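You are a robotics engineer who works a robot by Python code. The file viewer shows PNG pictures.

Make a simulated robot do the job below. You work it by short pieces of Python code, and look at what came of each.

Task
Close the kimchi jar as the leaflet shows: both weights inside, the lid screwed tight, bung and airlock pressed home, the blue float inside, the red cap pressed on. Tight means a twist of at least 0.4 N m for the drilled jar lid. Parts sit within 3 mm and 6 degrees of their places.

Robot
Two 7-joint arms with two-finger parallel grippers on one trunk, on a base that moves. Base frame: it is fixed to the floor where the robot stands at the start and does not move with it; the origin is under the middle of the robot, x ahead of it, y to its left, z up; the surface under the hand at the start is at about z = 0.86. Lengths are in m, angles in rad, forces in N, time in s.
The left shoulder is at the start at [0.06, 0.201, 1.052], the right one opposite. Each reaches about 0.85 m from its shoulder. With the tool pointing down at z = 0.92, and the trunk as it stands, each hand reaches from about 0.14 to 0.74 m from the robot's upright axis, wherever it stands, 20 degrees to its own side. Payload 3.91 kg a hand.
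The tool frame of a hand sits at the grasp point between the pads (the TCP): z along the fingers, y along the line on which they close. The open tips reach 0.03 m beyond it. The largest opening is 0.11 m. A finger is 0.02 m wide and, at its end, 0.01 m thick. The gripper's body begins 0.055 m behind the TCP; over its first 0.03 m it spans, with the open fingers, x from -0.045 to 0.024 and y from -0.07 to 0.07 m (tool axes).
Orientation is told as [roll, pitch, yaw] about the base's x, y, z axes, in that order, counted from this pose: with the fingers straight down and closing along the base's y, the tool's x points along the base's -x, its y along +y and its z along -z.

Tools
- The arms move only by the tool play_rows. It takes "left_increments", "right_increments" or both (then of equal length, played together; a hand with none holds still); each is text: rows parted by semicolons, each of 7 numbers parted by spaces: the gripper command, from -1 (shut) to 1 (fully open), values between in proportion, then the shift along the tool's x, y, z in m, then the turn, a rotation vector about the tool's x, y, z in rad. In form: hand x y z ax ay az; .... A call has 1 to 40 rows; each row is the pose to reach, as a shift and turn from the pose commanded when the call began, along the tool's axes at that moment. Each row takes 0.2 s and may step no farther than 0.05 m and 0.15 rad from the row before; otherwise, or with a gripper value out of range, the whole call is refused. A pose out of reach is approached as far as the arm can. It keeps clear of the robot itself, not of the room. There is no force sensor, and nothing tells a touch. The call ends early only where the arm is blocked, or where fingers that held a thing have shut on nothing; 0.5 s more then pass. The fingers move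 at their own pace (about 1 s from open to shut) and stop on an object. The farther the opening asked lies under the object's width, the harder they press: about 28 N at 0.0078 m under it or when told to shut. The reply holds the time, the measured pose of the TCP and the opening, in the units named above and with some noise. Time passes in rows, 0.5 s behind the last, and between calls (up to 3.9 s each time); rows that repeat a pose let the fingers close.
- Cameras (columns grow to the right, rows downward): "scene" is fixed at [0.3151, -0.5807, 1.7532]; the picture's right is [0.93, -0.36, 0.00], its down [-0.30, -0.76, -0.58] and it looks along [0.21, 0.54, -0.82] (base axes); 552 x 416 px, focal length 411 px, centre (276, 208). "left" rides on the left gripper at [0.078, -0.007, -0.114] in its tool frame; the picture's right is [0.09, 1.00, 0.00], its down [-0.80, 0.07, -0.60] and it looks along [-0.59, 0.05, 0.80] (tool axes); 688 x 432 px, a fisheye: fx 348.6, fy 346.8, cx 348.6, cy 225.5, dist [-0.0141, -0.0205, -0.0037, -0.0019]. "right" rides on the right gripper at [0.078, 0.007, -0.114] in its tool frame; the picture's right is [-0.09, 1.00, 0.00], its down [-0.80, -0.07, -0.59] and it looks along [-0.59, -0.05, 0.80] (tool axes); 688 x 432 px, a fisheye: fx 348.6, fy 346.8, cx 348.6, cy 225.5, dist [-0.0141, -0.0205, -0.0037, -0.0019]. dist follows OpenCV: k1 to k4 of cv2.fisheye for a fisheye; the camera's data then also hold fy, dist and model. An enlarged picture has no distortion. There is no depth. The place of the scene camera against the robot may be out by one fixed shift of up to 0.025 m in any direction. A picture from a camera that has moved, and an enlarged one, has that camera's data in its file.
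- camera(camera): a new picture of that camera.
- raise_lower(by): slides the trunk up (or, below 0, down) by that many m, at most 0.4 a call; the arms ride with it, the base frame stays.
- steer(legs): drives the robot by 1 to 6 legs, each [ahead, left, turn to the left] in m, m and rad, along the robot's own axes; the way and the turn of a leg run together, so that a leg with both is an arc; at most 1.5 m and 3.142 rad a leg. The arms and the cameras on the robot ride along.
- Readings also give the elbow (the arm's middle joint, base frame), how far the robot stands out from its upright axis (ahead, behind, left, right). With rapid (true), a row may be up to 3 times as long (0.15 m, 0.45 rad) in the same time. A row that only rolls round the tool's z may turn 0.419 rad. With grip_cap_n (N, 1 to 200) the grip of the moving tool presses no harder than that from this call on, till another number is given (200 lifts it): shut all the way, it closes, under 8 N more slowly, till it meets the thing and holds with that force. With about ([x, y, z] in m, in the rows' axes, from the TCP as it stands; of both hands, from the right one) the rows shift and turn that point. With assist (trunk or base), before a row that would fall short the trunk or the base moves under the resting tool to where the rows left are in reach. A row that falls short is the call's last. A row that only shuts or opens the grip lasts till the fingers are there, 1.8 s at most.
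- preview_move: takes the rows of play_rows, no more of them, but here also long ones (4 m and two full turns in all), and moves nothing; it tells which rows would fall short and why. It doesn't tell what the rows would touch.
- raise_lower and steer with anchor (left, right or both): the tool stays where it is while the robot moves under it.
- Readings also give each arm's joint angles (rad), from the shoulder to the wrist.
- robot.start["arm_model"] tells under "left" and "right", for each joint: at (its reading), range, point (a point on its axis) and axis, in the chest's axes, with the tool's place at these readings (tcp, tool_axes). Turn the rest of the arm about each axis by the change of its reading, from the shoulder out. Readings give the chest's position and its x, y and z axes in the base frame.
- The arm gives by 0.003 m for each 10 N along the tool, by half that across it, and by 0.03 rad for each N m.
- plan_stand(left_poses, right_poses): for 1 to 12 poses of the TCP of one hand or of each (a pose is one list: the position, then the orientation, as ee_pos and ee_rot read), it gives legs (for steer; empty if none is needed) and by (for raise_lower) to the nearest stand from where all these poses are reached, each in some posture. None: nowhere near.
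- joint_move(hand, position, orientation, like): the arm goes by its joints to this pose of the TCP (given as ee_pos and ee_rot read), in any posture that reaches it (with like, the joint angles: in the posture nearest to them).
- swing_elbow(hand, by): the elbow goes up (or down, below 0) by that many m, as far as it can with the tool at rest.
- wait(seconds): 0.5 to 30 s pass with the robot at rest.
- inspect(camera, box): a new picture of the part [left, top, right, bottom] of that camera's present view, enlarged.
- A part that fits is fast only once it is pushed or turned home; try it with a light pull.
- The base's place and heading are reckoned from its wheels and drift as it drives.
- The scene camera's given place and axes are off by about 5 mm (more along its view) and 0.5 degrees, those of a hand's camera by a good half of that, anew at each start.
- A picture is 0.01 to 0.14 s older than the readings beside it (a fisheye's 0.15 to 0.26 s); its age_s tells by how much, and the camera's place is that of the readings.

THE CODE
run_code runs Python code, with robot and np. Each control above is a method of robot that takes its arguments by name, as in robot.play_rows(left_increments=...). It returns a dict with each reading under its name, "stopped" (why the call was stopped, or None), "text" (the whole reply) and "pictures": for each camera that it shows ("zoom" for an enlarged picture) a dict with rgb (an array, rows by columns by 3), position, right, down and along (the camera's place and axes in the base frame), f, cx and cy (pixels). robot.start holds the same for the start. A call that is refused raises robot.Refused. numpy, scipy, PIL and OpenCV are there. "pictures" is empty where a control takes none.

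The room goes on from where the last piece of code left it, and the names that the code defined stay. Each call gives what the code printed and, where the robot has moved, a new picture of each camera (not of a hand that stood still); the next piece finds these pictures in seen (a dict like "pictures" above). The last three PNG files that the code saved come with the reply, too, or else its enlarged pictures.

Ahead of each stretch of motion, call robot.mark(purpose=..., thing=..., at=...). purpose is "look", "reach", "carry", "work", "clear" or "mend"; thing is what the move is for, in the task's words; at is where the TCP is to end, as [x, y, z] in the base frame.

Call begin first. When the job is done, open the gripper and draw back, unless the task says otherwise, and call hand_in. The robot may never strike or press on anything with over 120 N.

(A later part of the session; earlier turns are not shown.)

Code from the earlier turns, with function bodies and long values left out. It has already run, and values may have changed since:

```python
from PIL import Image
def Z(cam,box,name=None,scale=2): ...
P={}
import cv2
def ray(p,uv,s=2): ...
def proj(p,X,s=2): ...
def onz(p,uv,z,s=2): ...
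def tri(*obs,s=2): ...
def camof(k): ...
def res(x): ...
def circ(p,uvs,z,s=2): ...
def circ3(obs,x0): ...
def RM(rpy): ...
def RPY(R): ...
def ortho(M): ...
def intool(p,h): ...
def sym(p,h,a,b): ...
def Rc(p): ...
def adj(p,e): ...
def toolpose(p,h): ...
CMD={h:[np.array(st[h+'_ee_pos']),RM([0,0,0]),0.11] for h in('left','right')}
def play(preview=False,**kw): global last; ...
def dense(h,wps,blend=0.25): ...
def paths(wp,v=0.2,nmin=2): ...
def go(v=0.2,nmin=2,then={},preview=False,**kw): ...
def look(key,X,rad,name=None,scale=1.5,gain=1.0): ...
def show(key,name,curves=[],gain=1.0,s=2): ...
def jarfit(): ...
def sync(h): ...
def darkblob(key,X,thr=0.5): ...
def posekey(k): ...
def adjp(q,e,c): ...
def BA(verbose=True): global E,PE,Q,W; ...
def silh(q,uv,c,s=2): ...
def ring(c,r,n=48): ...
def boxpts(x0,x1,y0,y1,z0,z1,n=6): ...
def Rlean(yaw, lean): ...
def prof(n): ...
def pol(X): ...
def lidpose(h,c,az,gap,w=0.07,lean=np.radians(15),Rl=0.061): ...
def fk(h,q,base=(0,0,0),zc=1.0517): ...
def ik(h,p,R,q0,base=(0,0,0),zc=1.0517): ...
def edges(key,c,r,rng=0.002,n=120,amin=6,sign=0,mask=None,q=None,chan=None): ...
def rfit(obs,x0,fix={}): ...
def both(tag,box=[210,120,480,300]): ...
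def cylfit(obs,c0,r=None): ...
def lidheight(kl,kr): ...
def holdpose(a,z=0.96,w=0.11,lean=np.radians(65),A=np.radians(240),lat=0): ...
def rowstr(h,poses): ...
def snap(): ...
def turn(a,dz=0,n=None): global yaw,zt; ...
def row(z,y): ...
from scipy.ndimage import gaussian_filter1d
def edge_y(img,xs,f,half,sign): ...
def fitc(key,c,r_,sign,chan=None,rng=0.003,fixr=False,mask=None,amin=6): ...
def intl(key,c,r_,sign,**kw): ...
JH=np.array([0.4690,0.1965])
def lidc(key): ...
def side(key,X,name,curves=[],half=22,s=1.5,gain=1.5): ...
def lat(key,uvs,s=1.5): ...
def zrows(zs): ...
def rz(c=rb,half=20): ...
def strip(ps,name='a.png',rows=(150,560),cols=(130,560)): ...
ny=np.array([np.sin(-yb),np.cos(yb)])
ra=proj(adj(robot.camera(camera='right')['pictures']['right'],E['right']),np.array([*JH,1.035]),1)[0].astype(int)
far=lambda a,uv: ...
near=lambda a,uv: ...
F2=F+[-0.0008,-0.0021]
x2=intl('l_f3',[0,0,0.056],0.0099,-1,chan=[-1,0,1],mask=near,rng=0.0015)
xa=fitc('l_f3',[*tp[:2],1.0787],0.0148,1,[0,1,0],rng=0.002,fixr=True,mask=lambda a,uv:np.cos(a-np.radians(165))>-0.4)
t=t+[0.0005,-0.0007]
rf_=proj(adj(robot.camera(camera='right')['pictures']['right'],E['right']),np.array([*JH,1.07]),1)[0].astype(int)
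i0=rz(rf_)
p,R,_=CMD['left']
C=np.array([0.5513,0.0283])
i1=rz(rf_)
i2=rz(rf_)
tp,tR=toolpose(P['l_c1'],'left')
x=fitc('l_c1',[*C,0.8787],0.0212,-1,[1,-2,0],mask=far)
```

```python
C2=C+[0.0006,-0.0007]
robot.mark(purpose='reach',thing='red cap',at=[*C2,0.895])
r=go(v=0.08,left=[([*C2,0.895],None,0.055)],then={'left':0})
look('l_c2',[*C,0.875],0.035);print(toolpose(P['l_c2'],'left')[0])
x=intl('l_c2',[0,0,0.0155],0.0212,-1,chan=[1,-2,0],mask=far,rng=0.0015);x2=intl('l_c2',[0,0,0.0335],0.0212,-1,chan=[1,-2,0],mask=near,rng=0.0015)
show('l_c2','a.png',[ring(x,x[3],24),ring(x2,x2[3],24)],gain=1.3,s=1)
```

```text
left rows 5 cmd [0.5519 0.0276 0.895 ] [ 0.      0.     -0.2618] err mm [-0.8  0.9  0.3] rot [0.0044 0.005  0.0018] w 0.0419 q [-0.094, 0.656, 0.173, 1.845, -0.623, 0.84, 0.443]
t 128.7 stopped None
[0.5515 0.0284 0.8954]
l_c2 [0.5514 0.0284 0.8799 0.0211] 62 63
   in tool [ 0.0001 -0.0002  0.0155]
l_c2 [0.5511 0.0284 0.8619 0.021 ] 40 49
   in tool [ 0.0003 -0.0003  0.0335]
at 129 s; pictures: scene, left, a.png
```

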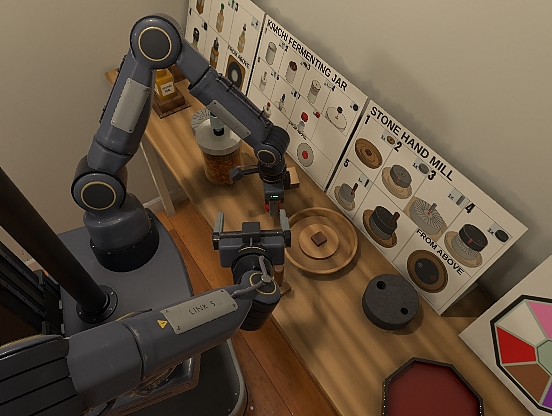

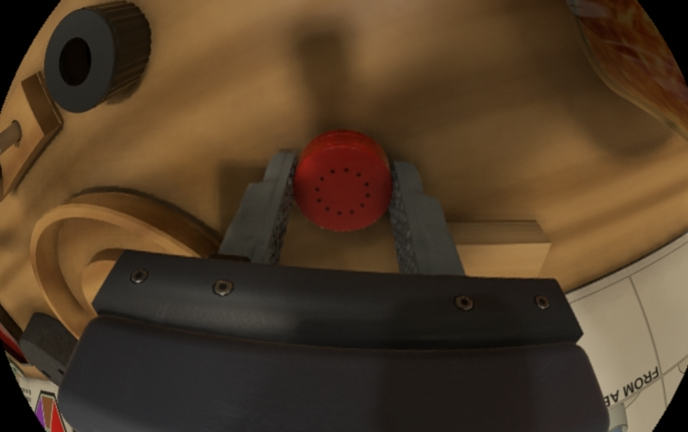

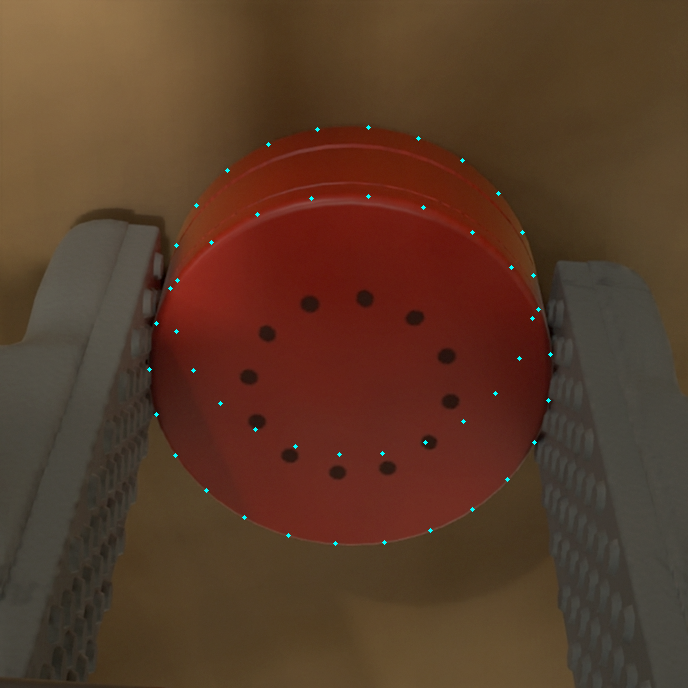

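```python
t=np.array([0.4703,0.1955])
robot.mark(purpose='carry',thing='red cap',at=[*t,1.118])
r=go(v=0.16,left=[([*C2,1.03],None,0),([0.525,0.085,1.145],None,0),([*t,1.145],None,0),([*t,1.118],None,0)])
look('l_c3',[*JH,1.08],0.035);tp,tR=toolpose(P['l_c3'],'left');print(tp)
x=intl('l_c3',[0,0,0.0155],0.0212,-1,chan=[1,-2,0],mask=far,rng=0.0015);x2=intl('l_c3',[0,0,0.0338],0.0212,-1,chan=[1,-2,0],mask=near,rng=0.0015)
xa=fitc('l_c3',[*tp[:2],1.042],0.0179,0,rng=0.0015,mask=lambda a,uv:np.cos(a-np.radians(165))>0.4);print('offset',xa[:2]-x2[:2],(xa[:2]-x2[:2])@ny)
show('l_c3','a.png',[ring(xa,xa[3],24)],gain=1.3,s=1.5)
side('r_c3',[*JH,1.075],'b.png',half=24)
```

```text
left rows 17 cmd [0.4703 0.1955 1.118 ] [ 0.      0.     -0.2618] err mm [-2.   0.1 -0.3] rot [ 0.0017 -0.0015  0.0008] w 0.0419 q [0.091, -0.024, 0.112, 1.758, -0.353, 1.426, -0.185]
t 132.7 stopped None
[0.4683 0.1961 1.1189]
l_c3 [0.4683 0.196  1.1034 0.0211] 59 63
   in tool [-0.     -0.0002  0.0155]
l_c3 [0.4685 0.1959 1.0851 0.0214] 49 49
   in tool [-0.0003 -0.0001  0.0338]
l_c3 [0.4699 0.1952 1.042  0.0182] 45 45
offset [ 0.0014 -0.0007] -0.0003253108797013158
at 133 s; pictures: scene, left, a.png, b.png
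```

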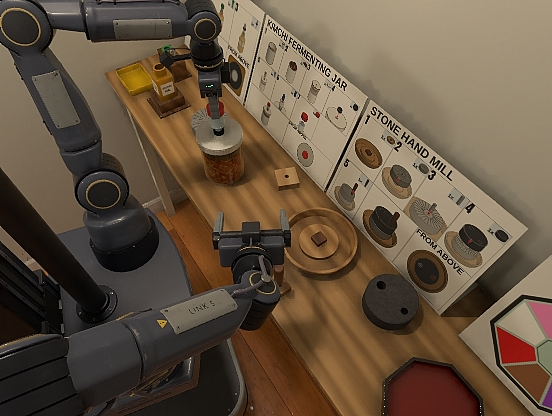

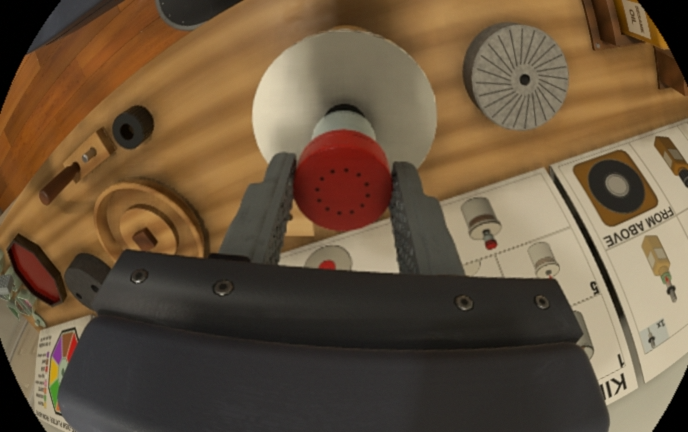

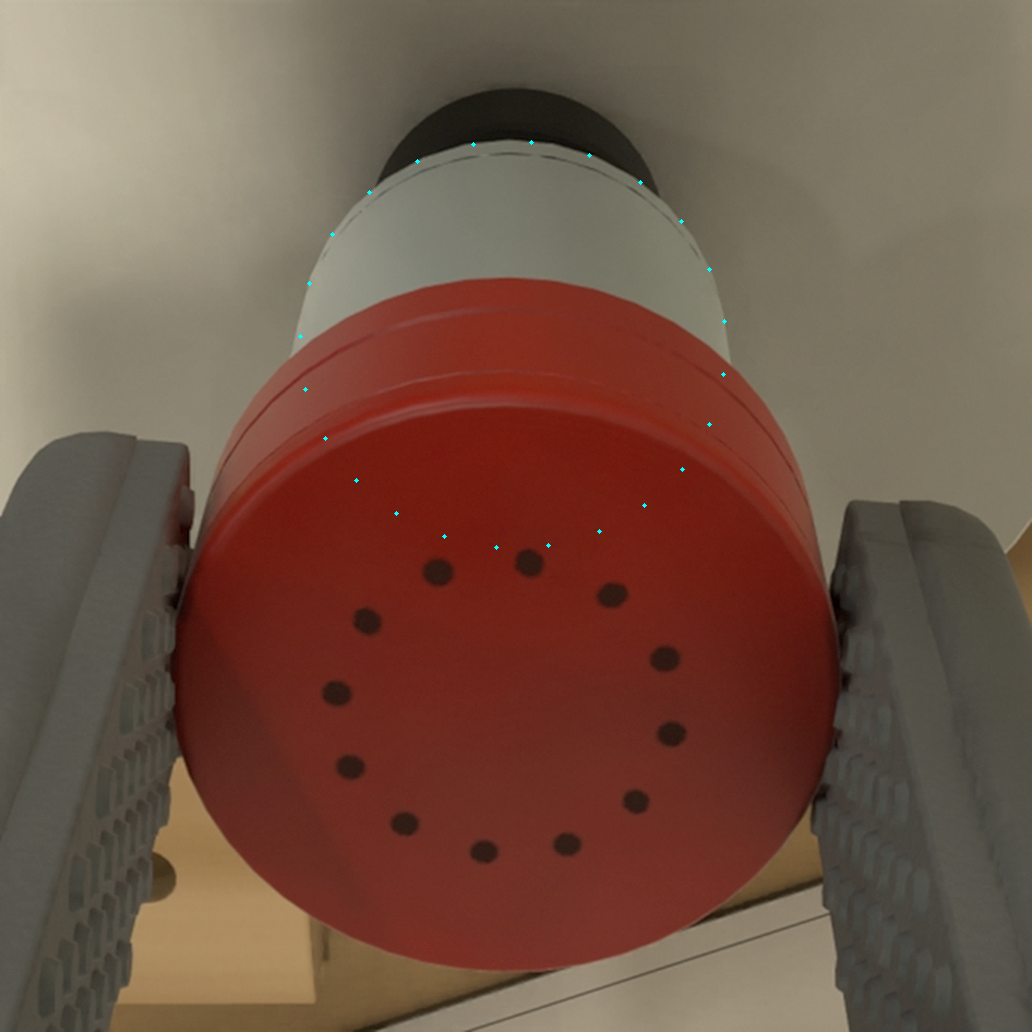

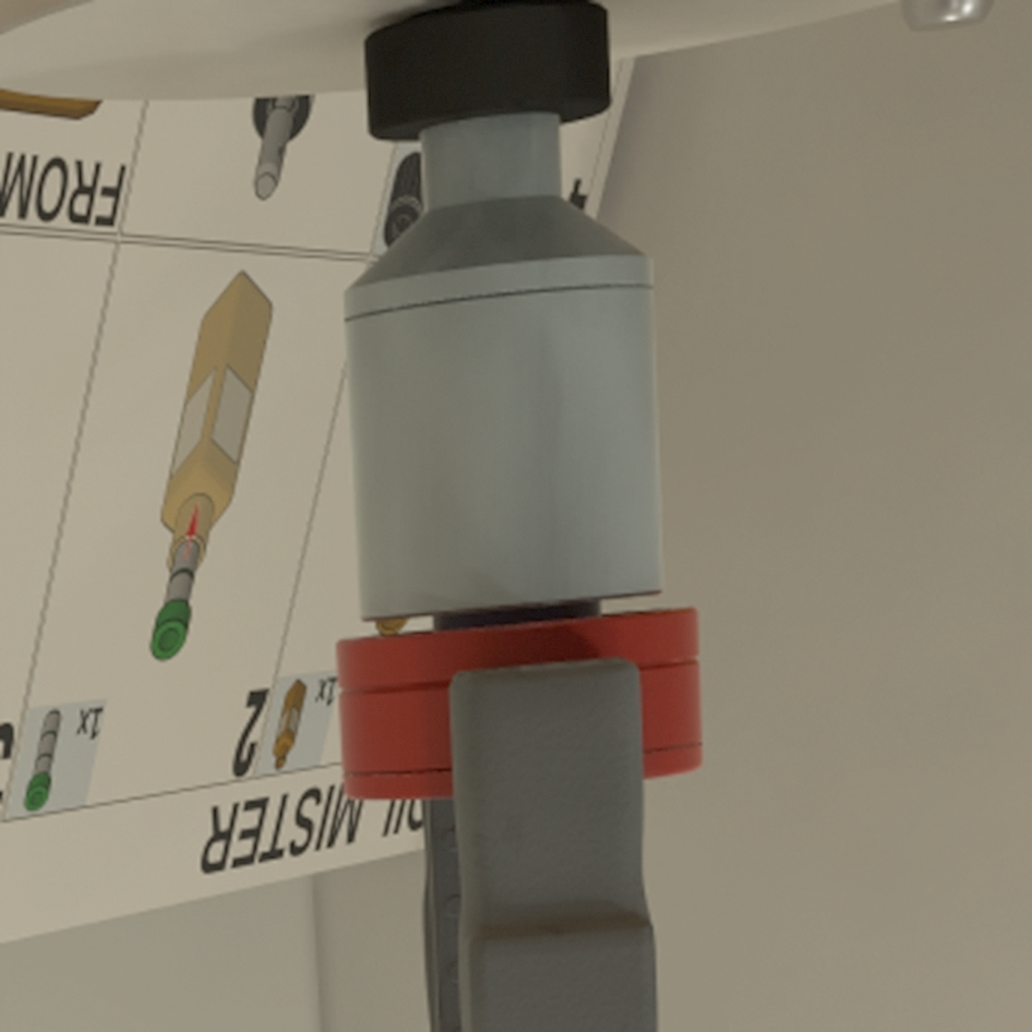

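```python
lat('l_c3',[(293,352),(731,362),(208,505),(813,520)])
t=t+[0.0005,-0.0005]
robot.mark(purpose='carry',thing='red cap',at=[*t,1.112])
r=play(left=[(np.array([*t,z]),CMD['left'][1],0) for z in(1.1175,1.116,1.114,1.112)])
i0=rz(rf_);strip([i0],rows=(160,688),cols=(100,600))
look('l_c4',[*JH,1.08],0.035);tp,tR=toolpose(P['l_c4'],'left')
x2=intl('l_c4',[0,0,0.0338],0.0212,-1,chan=[1,-2,0],mask=near,rng=0.0015)
xa=fitc('l_c4',[*tp[:2],1.044],0.0179,0,rng=0.0015,mask=lambda a,uv:np.cos(a-np.radians(165))>0.4);print('offset',(xa[:2]-x2[:2])@ny)
```

```text
n [0.4392 0.8984] [(-0.0188, 1.0572), (0.0169, 1.0539), (-0.022, 1.0879), (0.0208, 1.0858)]
left rows 4 cmd [0.4708 0.195  1.112 ] [ 0.      0.     -0.2618] err mm [-1.6 -0.6  2.9] rot [ 0.0041 -0.0001  0.0008] w 0.0419 q [0.093, -0.019, 0.112, 1.765, -0.356, 1.414, -0.18]
t 133.7 stopped None
l_c4 [0.4699 0.1956 1.0803 0.0214] 49 49
   in tool [-0.0003 -0.0002  0.0338]
l_c4 [0.4682 0.196  1.044  0.0177] 45 45
offset -1.0675334186581906e-05
at 134 s; pictures: scene, left, a.png
```

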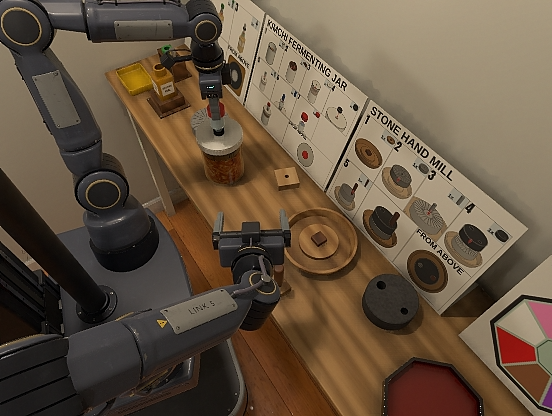

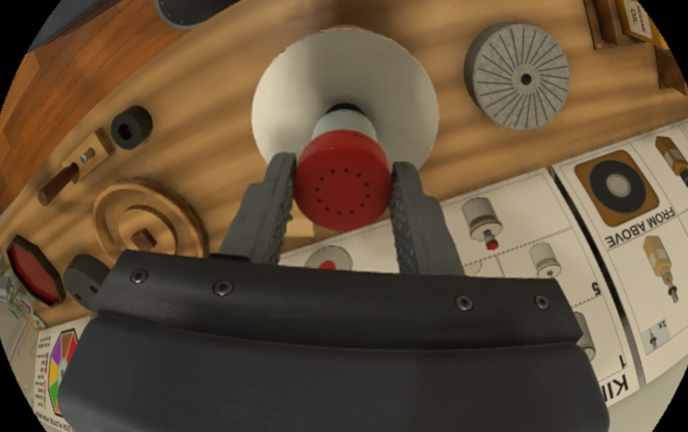

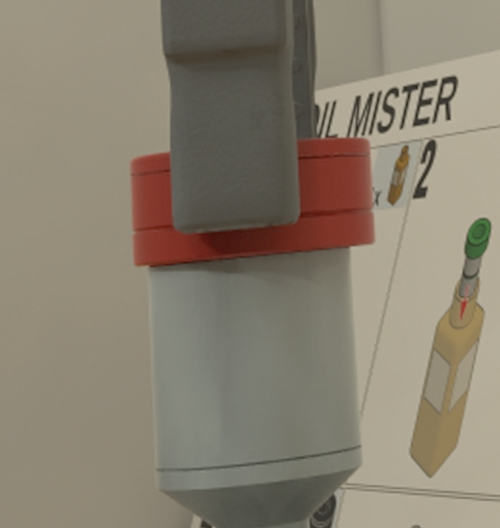

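```python
def capoff(p):
    im=cv2.GaussianBlur(p['rgb'].astype(np.float32),(0,0),0.8);q=adj(p,E['right'])
    red=(im[...,0]-im[...,1])/(im.sum(2)+1);m=red>0.16
    ys=np.where(m[:,200:520].sum(1)>10)[0]
    out={}
    n,lab,stt,_=cv2.connectedComponentsWithStats(m.astype(np.uint8));m=lab==1+stt[1:,4].argmax()
    xs=np.where(m.any(0))[0];L=[];Rr=[]
    for sgn,x0,lst in((1,xs[0],L),(-1,xs[-1],Rr)):
        ys=np.where(m[:,x0+sgn*9])[0];y0=ys[0]
        for y in range(y0+8,y0+26):
            xx=np.where(m[y])[0];lst.append(silh(q,((xx[0] if sgn>0 else xx[-1]+1),y+.5),JH,1)[0])
        out[sgn]=(np.mean(lst),silh(q,(x0+sgn*9,y0),JH,1)[1],x0,y0)
    cy=(im[...,2]+im[...,1]-1.8*im[...,0])/(im.sum(2)+1);cu={}
    for sgn in(1,-1):
        _,_,x0,y0=out[sgn];lst=[]
        for y in range(y0-70,y0-25):
            xc=int(x0+sgn*18+(y-y0)*0.04);d=np.gradient(gaussian_filter1d(cy[y,xc-14:xc+15],1))*sgn;lst.append(silh(q,(xc-14+d.argmax()+.5,y+.5),JH,1)[0])
        cu[sgn]=np.median(lst)
    print('cap',out[1][:2],out[-1][:2],'cup',cu,'cap-cup along n mm',500*(out[1][0]+out[-1][0]-cu[1]-cu[-1]))
capoff(P['r_c3']);capoff(i0)
t=t+[-0.0005,0.0001]
robot.mark(purpose='mend',thing='red cap',at=[*t,1.1172])
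r=play(left=[(np.array([*t,z]),CMD['left'][1],0) for z in(1.1155,1.1172)])
i1=rz(rf_);capoff(i1);strip([i0,i1],rows=(160,688),cols=(100,600))
look('l_c4',[*JH,1.08],0.035);tp,tR=toolpose(P['l_c4'],'left')
x2=intl('l_c4',[0,0,0.0338],0.0212,-1,chan=[1,-2,0],mask=near,rng=0.0015)
xa=fitc('l_c4',[*tp[:2],1.044],0.0179,0,rng=0.0015,mask=lambda a,uv:np.cos(a-np.radians(165))>0.4);print('offset',(xa[:2]-x2[:2])@ny)
```

```text
cap (np.float64(-0.02065), 1.0859) (np.float64(0.021816666666666665), 1.0858) cup {1: np.float64(-0.0178), -1: np.float64(0.018)} cap-cup along n mm 0.48333333333333217
cap (np.float64(-0.021516666666666667), 1.0836) (np.float64(0.02103888888888889), 1.0834) cup {1: np.float64(-0.0172), -1: np.float64(0.0186)} cap-cup along n mm -0.9388888888888867
left rows 2 cmd [0.4703 0.1951 1.1172] [ 0.      0.     -0.2618] err mm [-1.8  0.5  0.4] rot [ 0.0017 -0.0015  0.0008] w 0.0419 q [0.091, -0.023, 0.112, 1.759, -0.353, 1.422, -0.183]
t 134.3 stopped None
cap (np.float64(-0.021633333333333334), 1.0836) (np.float64(0.02091666666666667), 1.0834) cup {1: np.float64(-0.0176), -1: np.float64(0.0183)} cap-cup along n mm -0.7083333333333317
l_c4 [0.4682 0.1962 1.0834 0.0214] 49 49
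   in tool [-0.0003 -0.0002  0.0338]
l_c4 [0.4675 0.1967 1.044  0.0179] 45 45
offset 0.00035705397027992837
at 134 s; pictures: scene, a.png
```

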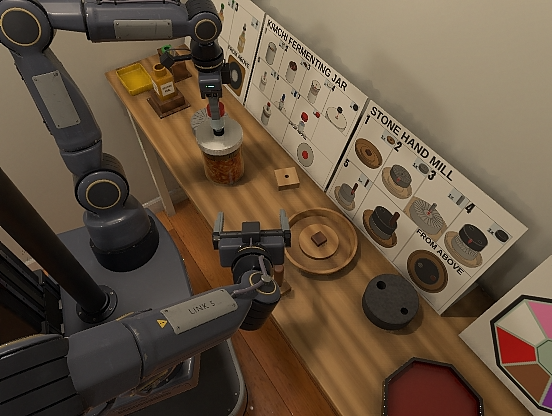

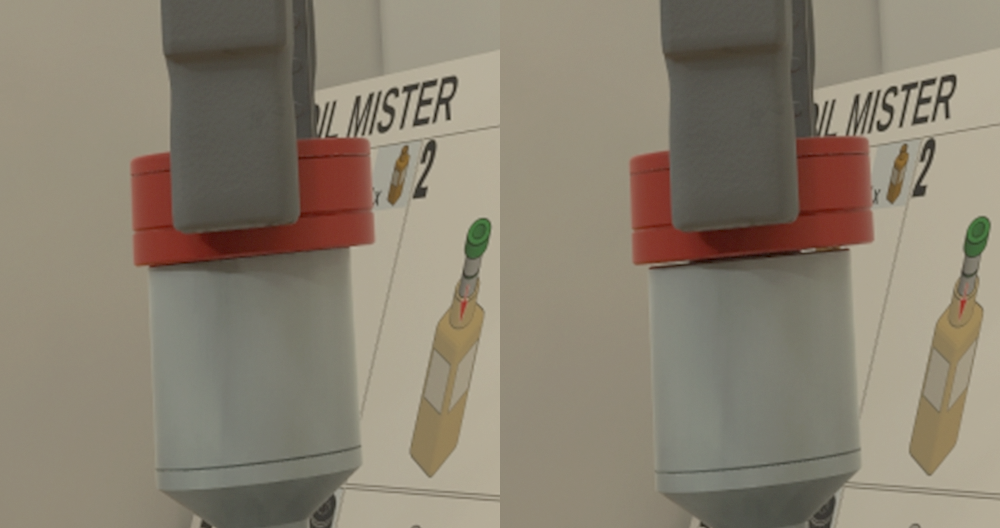

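```python
def chk():
    i=rz(rf_);capoff(i)
    look('l_c4',[*JH,1.08],0.035);tp,tR=toolpose(P['l_c4'],'left')
    x2=intl('l_c4',[0,0,0.0338],0.0212,-1,chan=[1,-2,0],mask=near,rng=0.0015)
    xa=fitc('l_c4',[*tp[:2],1.043],0.0179,0,rng=0.0015,mask=lambda a,uv:np.cos(a-np.radians(165))>0.4);print('cup-cap along ny mm',1000*(xa[:2]-x2[:2])@ny);return i
t=t+[-0.0007,0.0005]
robot.mark(purpose='mend',thing='red cap',at=[*t,1.1172])
r=play(left=[(np.array([*t,1.1172]),CMD['left'][1],0)])
i2=chk();strip([i1,i2],rows=(160,688),cols=(100,600))
```

```text
left rows 1 cmd [0.4696 0.1956 1.1172] [ 0.      0.     -0.2618] err mm [-1.  -0.3  0.6] rot [ 0.0017 -0.0015  0.0008] w 0.0419 q [0.093, -0.026, 0.11, 1.763, -0.353, 1.421, -0.187]
t 134.8 stopped None
cap (np.float64(-0.021588888888888894), 1.0853) (np.float64(0.02101666666666667), 1.0852) cup {1: np.float64(-0.0177), -1: np.float64(0.0182)} cap-cup along n mm -0.5361111111111122
l_c4 [0.4686 0.1983 1.0839 0.0213] 49 49
   in tool [-0.0002 -0.0002  0.0338]
l_c4 [0.4681 0.199  1.043  0.0179] 45 45
cup-cap along ny mm 0.5030730386292549
at 135 s; pictures: scene, a.png
```

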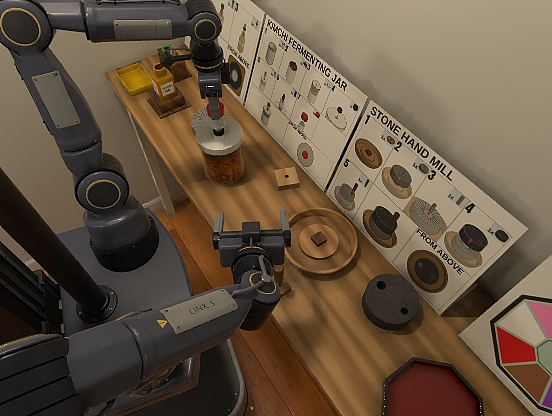

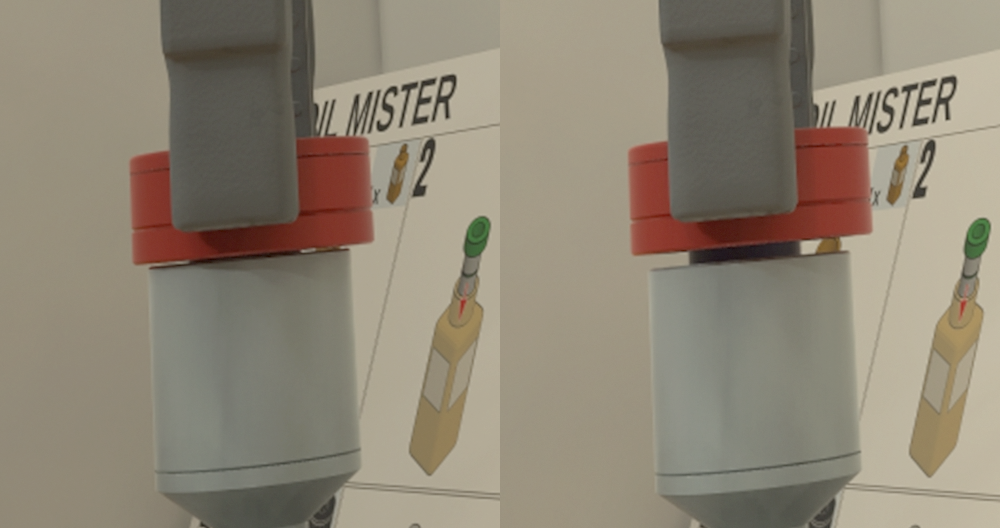

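```python
t=np.array([0.4697,0.1957])
robot.mark(purpose='mend',thing='red cap',at=[*t,1.113])
r=play(left=[(np.array([*t,z]),CMD['left'][1],0) for z in(1.116,1.1145,1.113)])
i3=chk();strip([i2,i3],rows=(160,688),cols=(100,600))
```

```text
left rows 3 cmd [0.4697 0.1957 1.113 ] [ 0.      0.     -0.2618] err mm [-1.3 -0.3 -0.5] rot [0.0022 0.0004 0.0008] w 0.0419 q [0.094, -0.021, 0.108, 1.773, -0.354, 1.407, -0.183]
t 135.8 stopped None
cap (np.float64(-0.021566666666666665), 1.0811) (np.float64(0.020994444444444444), 1.081) cup {1: np.float64(-0.0178), -1: np.float64(0.0181)} cap-cup along n mm -0.43611111111111106
l_c4 [0.4684 0.1953 1.0798 0.0214] 49 49
   in tool [-0.0003 -0.0002  0.0338]
l_c4 [0.4679 0.1951 1.043  0.0179] 44 45
cup-cap along ny mm -0.34256122572281206
at 136 s; pictures: scene, left, a.png
```

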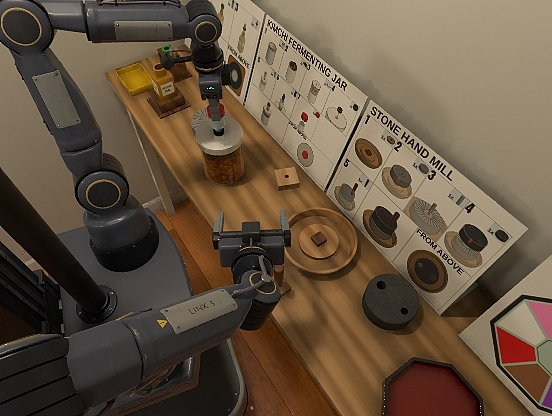

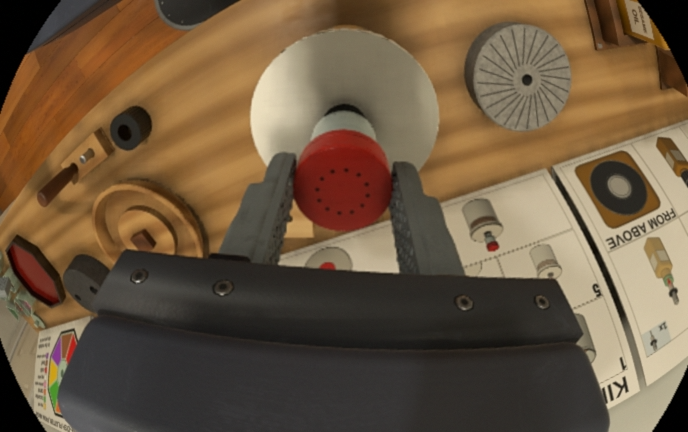

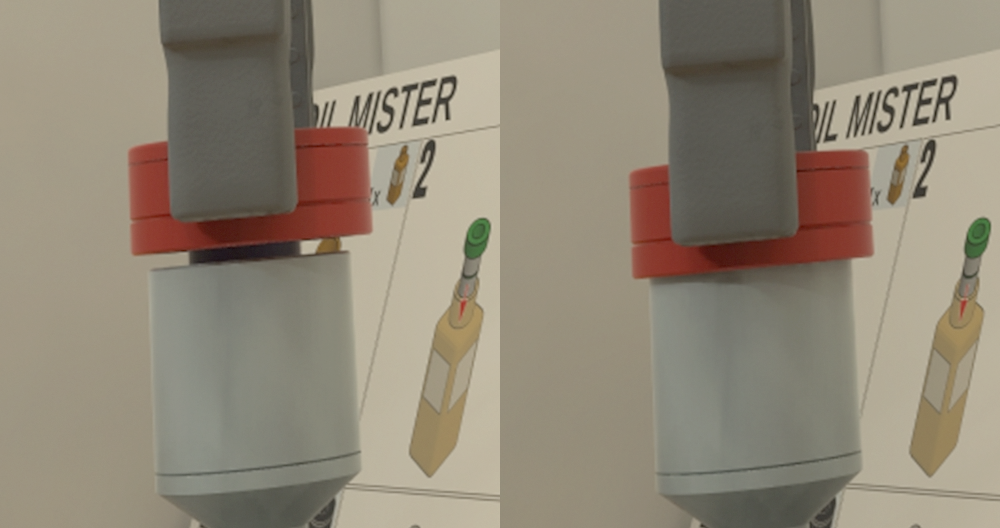

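```python
t=np.array([0.4695,0.1956])
robot.mark(purpose='work',thing='red cap',at=[*t,1.102])
r=play(left=[(np.array([*t,z]),CMD['left'][1],0) for z in(1.111,1.108,1.1045,1.102)])
i4=chk();strip([i3,i4],rows=(100,688),cols=(100,600))
```

```text
left rows 4 cmd [0.4695 0.1956 1.102 ] [ 0.      0.     -0.2618] err mm [-1.3 -0.3  7.9] rot [ 0.0028 -0.0049  0.0018] w 0.0419 q [0.098, -0.021, 0.105, 1.784, -0.356, 1.388, -0.187]
t 136.8 stopped None
cap (np.float64(-0.020705555555555557), 1.0756) (np.float64(0.021888888888888885), 1.0755) cup {1: np.float64(-0.0173), -1: np.float64(0.0184)} cap-cup along n mm 0.04166666666666381
l_c4 [0.4691 0.1974 1.0756 0.0214] 49 49
   in tool [-0.0002 -0.0002  0.0338]
l_c4 [0.4691 0.1973 1.043  0.0179] 44 45
cup-cap along ny mm -0.03168907817346906
at 137 s; pictures: scene, left, a.png
```

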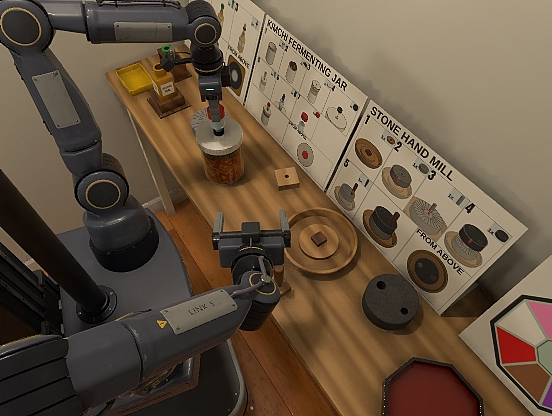

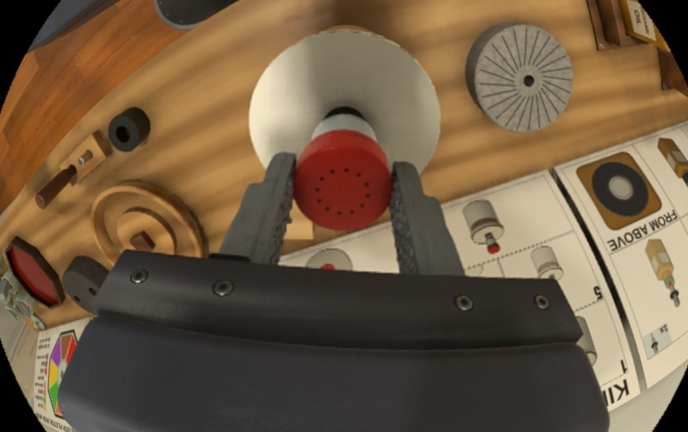

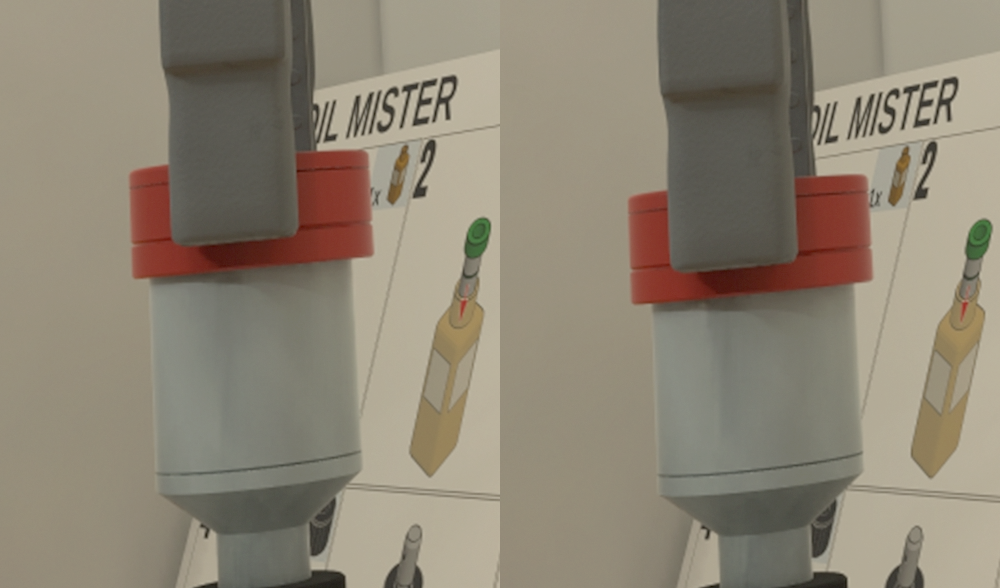

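```python
robot.mark(purpose='work',thing='red cap',at=[*t,1.112])
r=play(left=zrows([1.106,1.110,1.112]))
i5=chk();strip([i4,i5],rows=(100,688),cols=(100,600))
```

```text
left rows 3 cmd [0.4695 0.1956 1.112 ] [ 0.      0.     -0.2618] err mm [-1.1 -0.2 -2. ] rot [ 0.0036 -0.002   0.0018] w 0.0419 q [0.094, -0.023, 0.106, 1.782, -0.356, 1.395, -0.183]
t 137.6 stopped None
cap (np.float64(-0.021094444444444447), 1.0757) (np.float64(0.021472222222222222), 1.0757) cup {1: np.float64(-0.0179), -1: np.float64(0.0181)} cap-cup along n mm 0.08888888888888662
l_c4 [0.4685 0.1963 1.076  0.0214] 49 49
   in tool [-0.0003 -0.0002  0.0338]
l_c4 [0.4685 0.1962 1.043  0.0179] 44 45
cup-cap along ny mm -0.07392208875386078
at 138 s; pictures: scene, a.png
```

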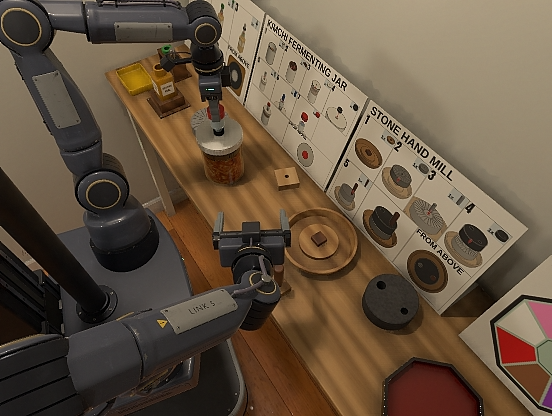

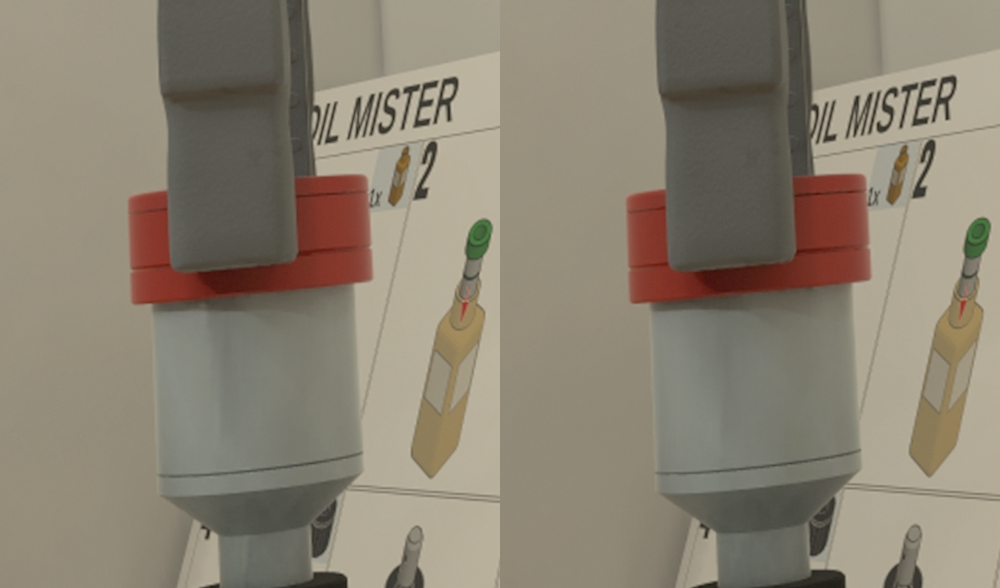

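```python
i6=chk();print(toolpose(P['l_c4'],'left')[0],i6['age_s'],i5['age_s']);j=rz(ra);strip([i5,i6,j],rows=(100,688))
```

```text
cap (np.float64(-0.021094444444444447), 1.0757) (np.float64(0.02146111111111111), 1.0757) cup {1: np.float64(-0.0177), -1: np.float64(0.0181)} cap-cup along n mm -0.0166666666666683
l_c4 [0.4685 0.1963 1.076  0.0214] 49 49
   in tool [-0.0003 -0.0002  0.0338]
l_c4 [0.4685 0.1962 1.043  0.0179] 44 45
cup-cap along ny mm -0.0744216991272804
[0.4681 0.1964 1.1098] 0.249 0.249
at 138 s; pictures: a.png
```

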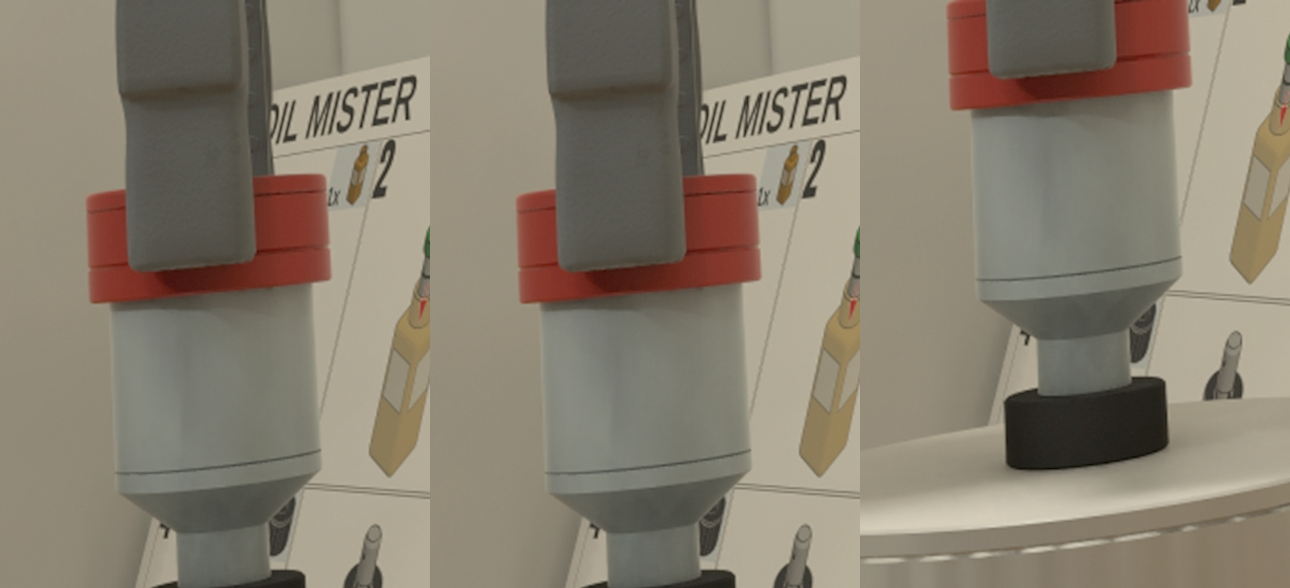

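```python
robot.mark(purpose='work',thing='red cap',at=[*t,1.113])
r=play(left=zrows([1.1127,1.113]))
i7=chk();j=rz(ra);strip([i6,i7,j],rows=(100,688))
```

```text
left rows 2 cmd [0.4695 0.1956 1.113 ] [ 0.      0.     -0.2618] err mm [-0.5  0.6 -0.6] rot [ 0.0017 -0.0015  0.0018] w 0.0419 q [0.093, -0.021, 0.106, 1.772, -0.354, 1.405, -0.185]
t 138.4 stopped None
cap (np.float64(-0.020844444444444443), 1.0783) (np.float64(0.02167777777777778), 1.0781) cup {1: np.float64(-0.0177), -1: np.float64(0.0182)} cap-cup along n mm 0.1666666666666674
l_c4 [0.4683 0.1964 1.0779 0.0214] 49 49
   in tool [-0.0003 -0.0002  0.0338]
l_c4 [0.4681 0.196  1.043  0.0178] 44 45
cup-cap along ny mm -0.4122959763625545
at 138 s; pictures: scene, left, a.png
```

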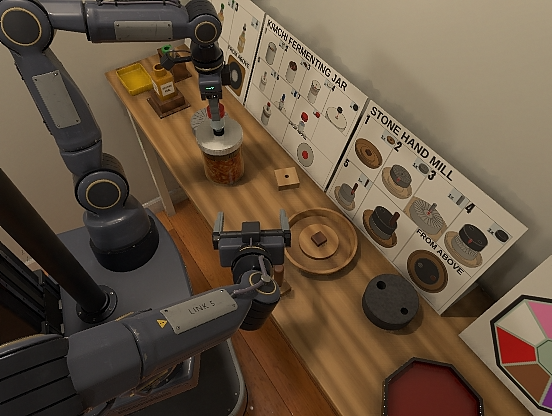

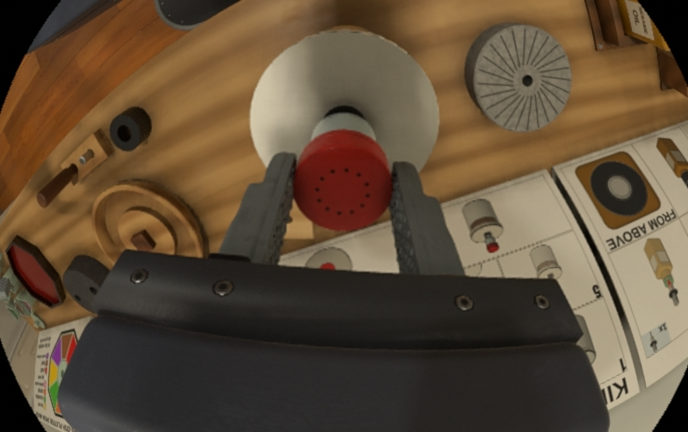

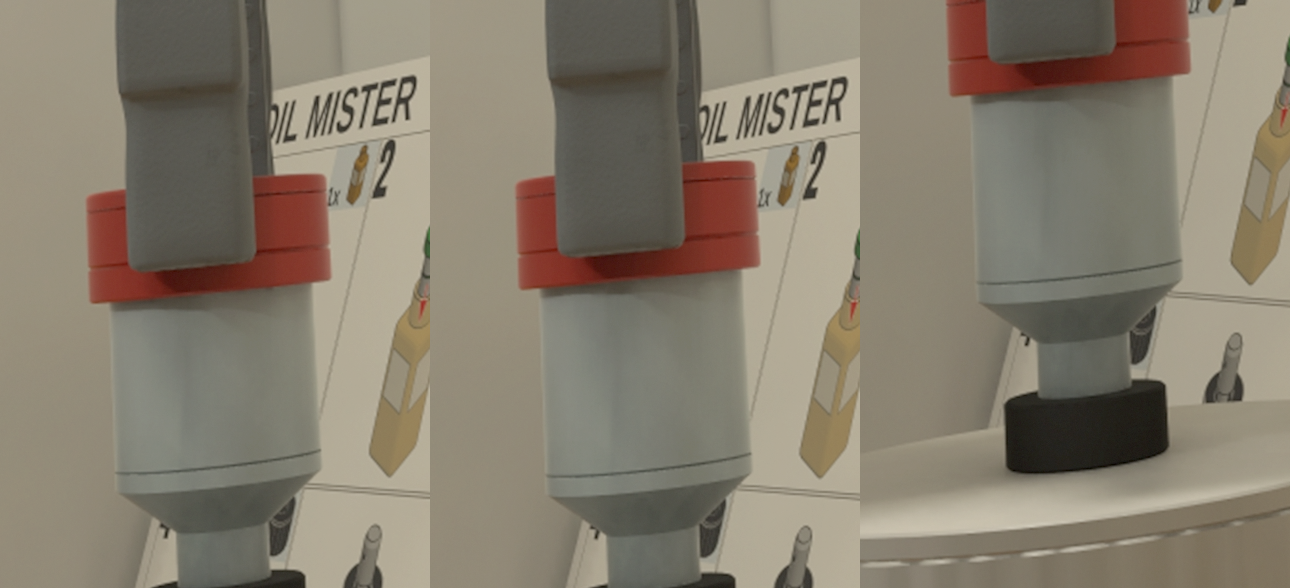

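```python
robot.mark(purpose='mend',thing='red cap',at=[0.4695,0.1954,1.113])
rows=zrows([1.116,1.121,1.125,1.126]);t=np.array([0.4695,0.1954])
rows+=[(np.array([*t,z]),CMD['left'][1],0) for z in(1.1245,1.121,1.118,1.116,1.1145,1.1135,1.113)]
r=play(left=rows)
i8=chk();strip([i3,i8],rows=(100,688),cols=(100,600))
```

```text
left rows 11 cmd [0.4695 0.1954 1.113 ] [ 0.      0.     -0.2618] err mm [-1.7  0.8  0.7] rot [ 0.0017 -0.0015  0.0018] w 0.0419 q [0.093, -0.023, 0.106, 1.773, -0.354, 1.405, -0.185]
t 140.7 stopped None
cap (np.float64(-0.02111666666666667), 1.0797) (np.float64(0.02144444444444444), 1.0796) cup {1: np.float64(-0.0177), -1: np.float64(0.0183)} cap-cup along n mm -0.13611111111111462
l_c4 [0.4693 0.1965 1.0792 0.0213] 49 49
   in tool [-0.0002 -0.0002  0.0338]
l_c4 [0.4694 0.1963 1.043  0.0179] 45 45
cup-cap along ny mm -0.24274001328299066
at 141 s; pictures: scene, a.png
```

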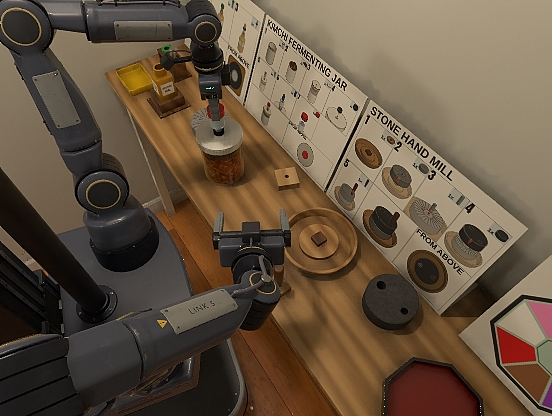

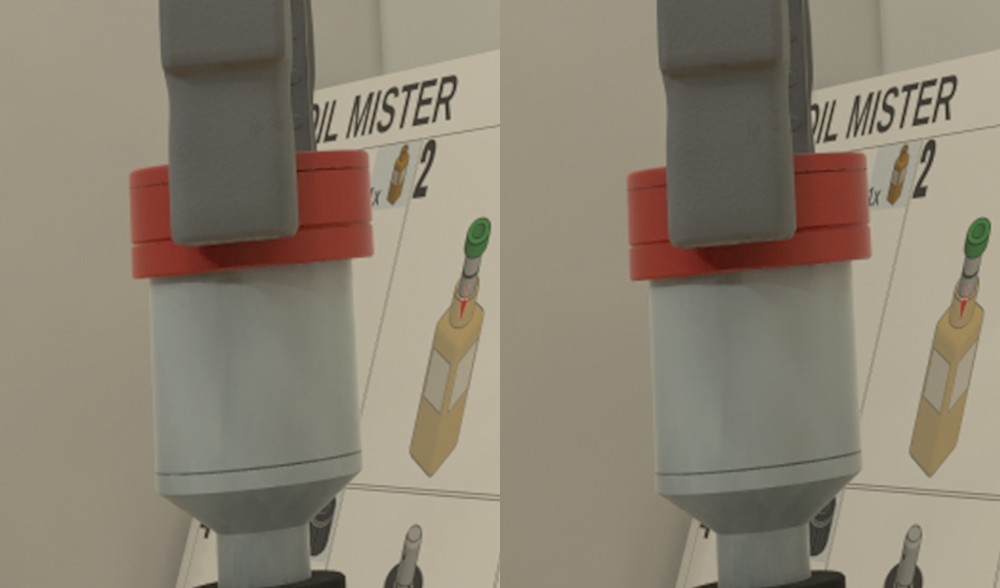

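```python
robot.mark(purpose='work',thing='red cap',at=[*t,1.111])
r=play(left=zrows([1.111,1.108,1.1045,1.102,1.101]));i9=chk()
r=play(left=zrows([1.105,1.109,1.1106,1.111,1.1111]));i10=chk();strip([i8,i9,i10],rows=(100,688))
def shift(a,b,box):
    x0,y0,x1,y1=box;g=lambda p:cv2.GaussianBlur(p['rgb'].astype(np.float32),(0,0),1)
    m=cv2.matchTemplate(g(b)[y0-30:y1+30,x0-12:x1+12],g(a)[y0:y1,x0:x1],cv2.TM_CCOEFF_NORMED);y,x=np.unravel_index(m.argmax(),m.shape)
    return round(float(y-30+0.5*(m[y-1,x]-m[y+1,x])/(m[y-1,x]-2*m[y,x]+m[y+1,x])),2)
for nm,b in(('pressed1',i4),('pull1',i5),('freed',i7),('pull2',i10)):print(nm,'cap',shift(i9,b,(425,370,485,510)),'cup',shift(i9,b,(380,165,460,235)))
```

```text
left rows 5 cmd [0.4695 0.1954 1.101 ] [ 0.      0.     -0.2618] err mm [-0.9  0.1  8.9] rot [-0.0003 -0.0051  0.0018] w 0.0419 q [0.096, -0.019, 0.103, 1.782, -0.356, 1.389, -0.185]
t 141.9 stopped None
cap (np.float64(-0.020777777777777773), 1.0748) (np.float64(0.021755555555555552), 1.0746) cup {1: np.float64(-0.0172), -1: np.float64(0.0183)} cap-cup along n mm -0.06111111111111074
l_c4 [0.4676 0.1963 1.0765 0.0213] 49 49
   in tool [-0.0002 -0.0002  0.0338]
l_c4 [0.468  0.1962 1.043  0.018 ] 45 45
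cup-cap along ny mm 0.014722122524326333
left rows 5 cmd [0.4695 0.1954 1.1111] [ 0.      0.     -0.2618] err mm [-0.8  0.  -1. ] rot [ 0.0036 -0.002   0.0028] w 0.0419 q [0.093, -0.023, 0.105, 1.782, -0.358, 1.395, -0.182]
t 143.1 stopped None
cap (np.float64(-0.021816666666666665), 1.075) (np.float64(0.020655555555555555), 1.0749) cup {1: np.float64(-0.0184), -1: np.float64(0.0172)} cap-cup along n mm 0.019444444444445194
l_c4 [0.4682 0.1971 1.0757 0.0214] 48 49
   in tool [-0.0003 -0.0002  0.0338]
l_c4 [0.4682 0.1971 1.043  0.0179] 45 45
cup-cap along ny mm 0.02230374748104583
pressed1 cap 1.63 cup -0.36
pull1 cap 2.62 cup 2.17
freed cap 16.51 cup -0.85
pull2 cap 1.25 cup 0.21
at 143 s; pictures: scene, left, a.png
```

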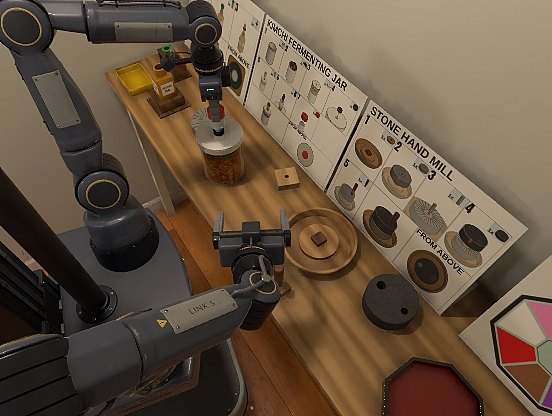

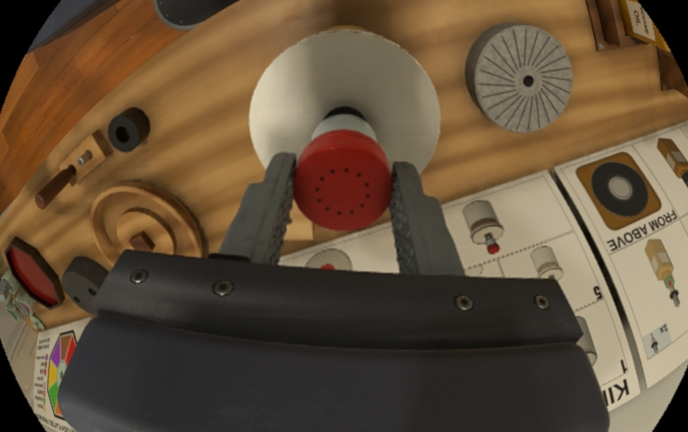

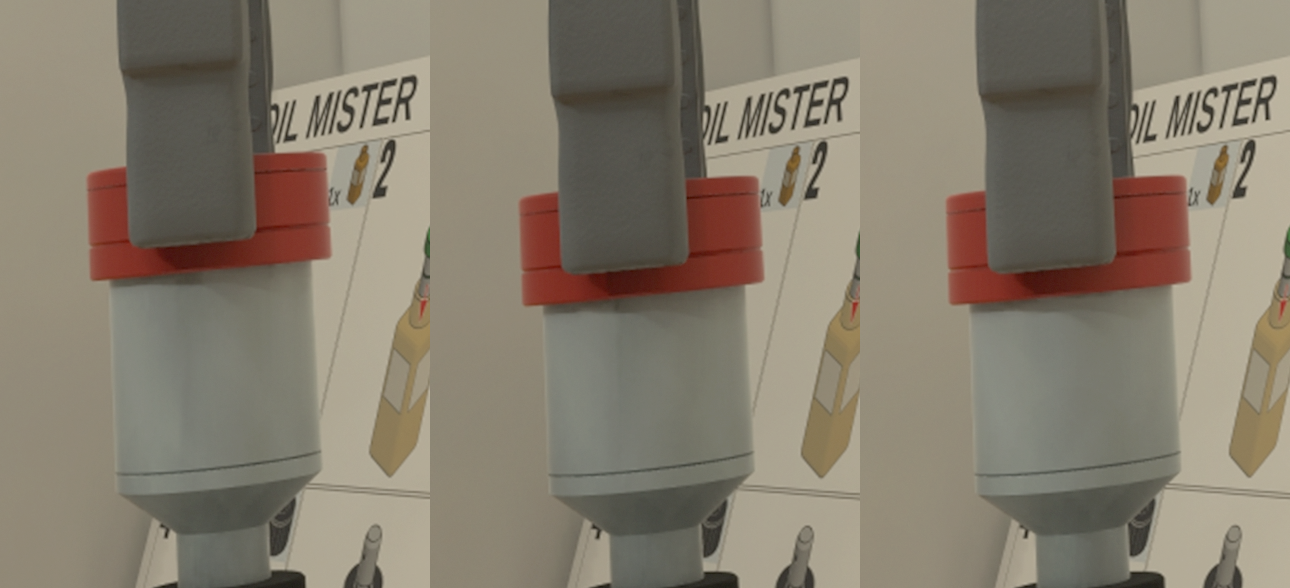

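```python
p,R,_=CMD['left']
robot.mark(purpose='clear',thing='red cap',at=[0.42,0.24,1.24])
play(left=[(np.array([p[0],p[1],1.109]),R,0),(np.array([p[0],p[1],1.109]),R,0.065)])
r=go(v=0.17,left=[([p[0],p[1],1.18],None,0.09),([0.42,0.24,1.24],None,0.11)])
i11=rz(rf_);capoff(i11);print('cap',shift(i9,i11,(425,370,485,510)),'cup',shift(i9,i11,(380,165,460,235)))
side('r_end',[*JH,1.01],'a.png',half=70,s=1.5);Image.open('a.png').rotate(180).save('a.png')
look('s_end',[*JH,0.98],0.13);show('s_end','b.png',gain=1.2,s=1.6)
```

```text
left rows 2 cmd [0.4695 0.1954 1.109 ] [ 0.      0.     -0.2618] err mm [-1.1  0.2  0.5] rot [ 0.0017 -0.0015  0.0028] w 0.065 q [0.094, -0.021, 0.103, 1.784, -0.356, 1.393, -0.183]
t 144.0 stopped None
left rows 8 cmd [0.42 0.24 1.24] [ 0.      0.     -0.2618] err mm [-1.1  0.7 -0.9] rot [ 0.0014 -0.0024  0.0028] w 0.1082 q [0.089, -0.155, 0.091, 1.456, -0.349, 1.82, -0.351]
t 146.1 stopped None
cap (np.float64(-0.02178333333333333), 1.075) (np.float64(0.020749999999999998), 1.0749) cup {1: np.float64(-0.0184), -1: np.float64(0.0173)} cap-cup along n mm 0.03333333333333313
cap 1.52 cup 0.82
at 146 s; pictures: scene, left, a.png, b.png
```

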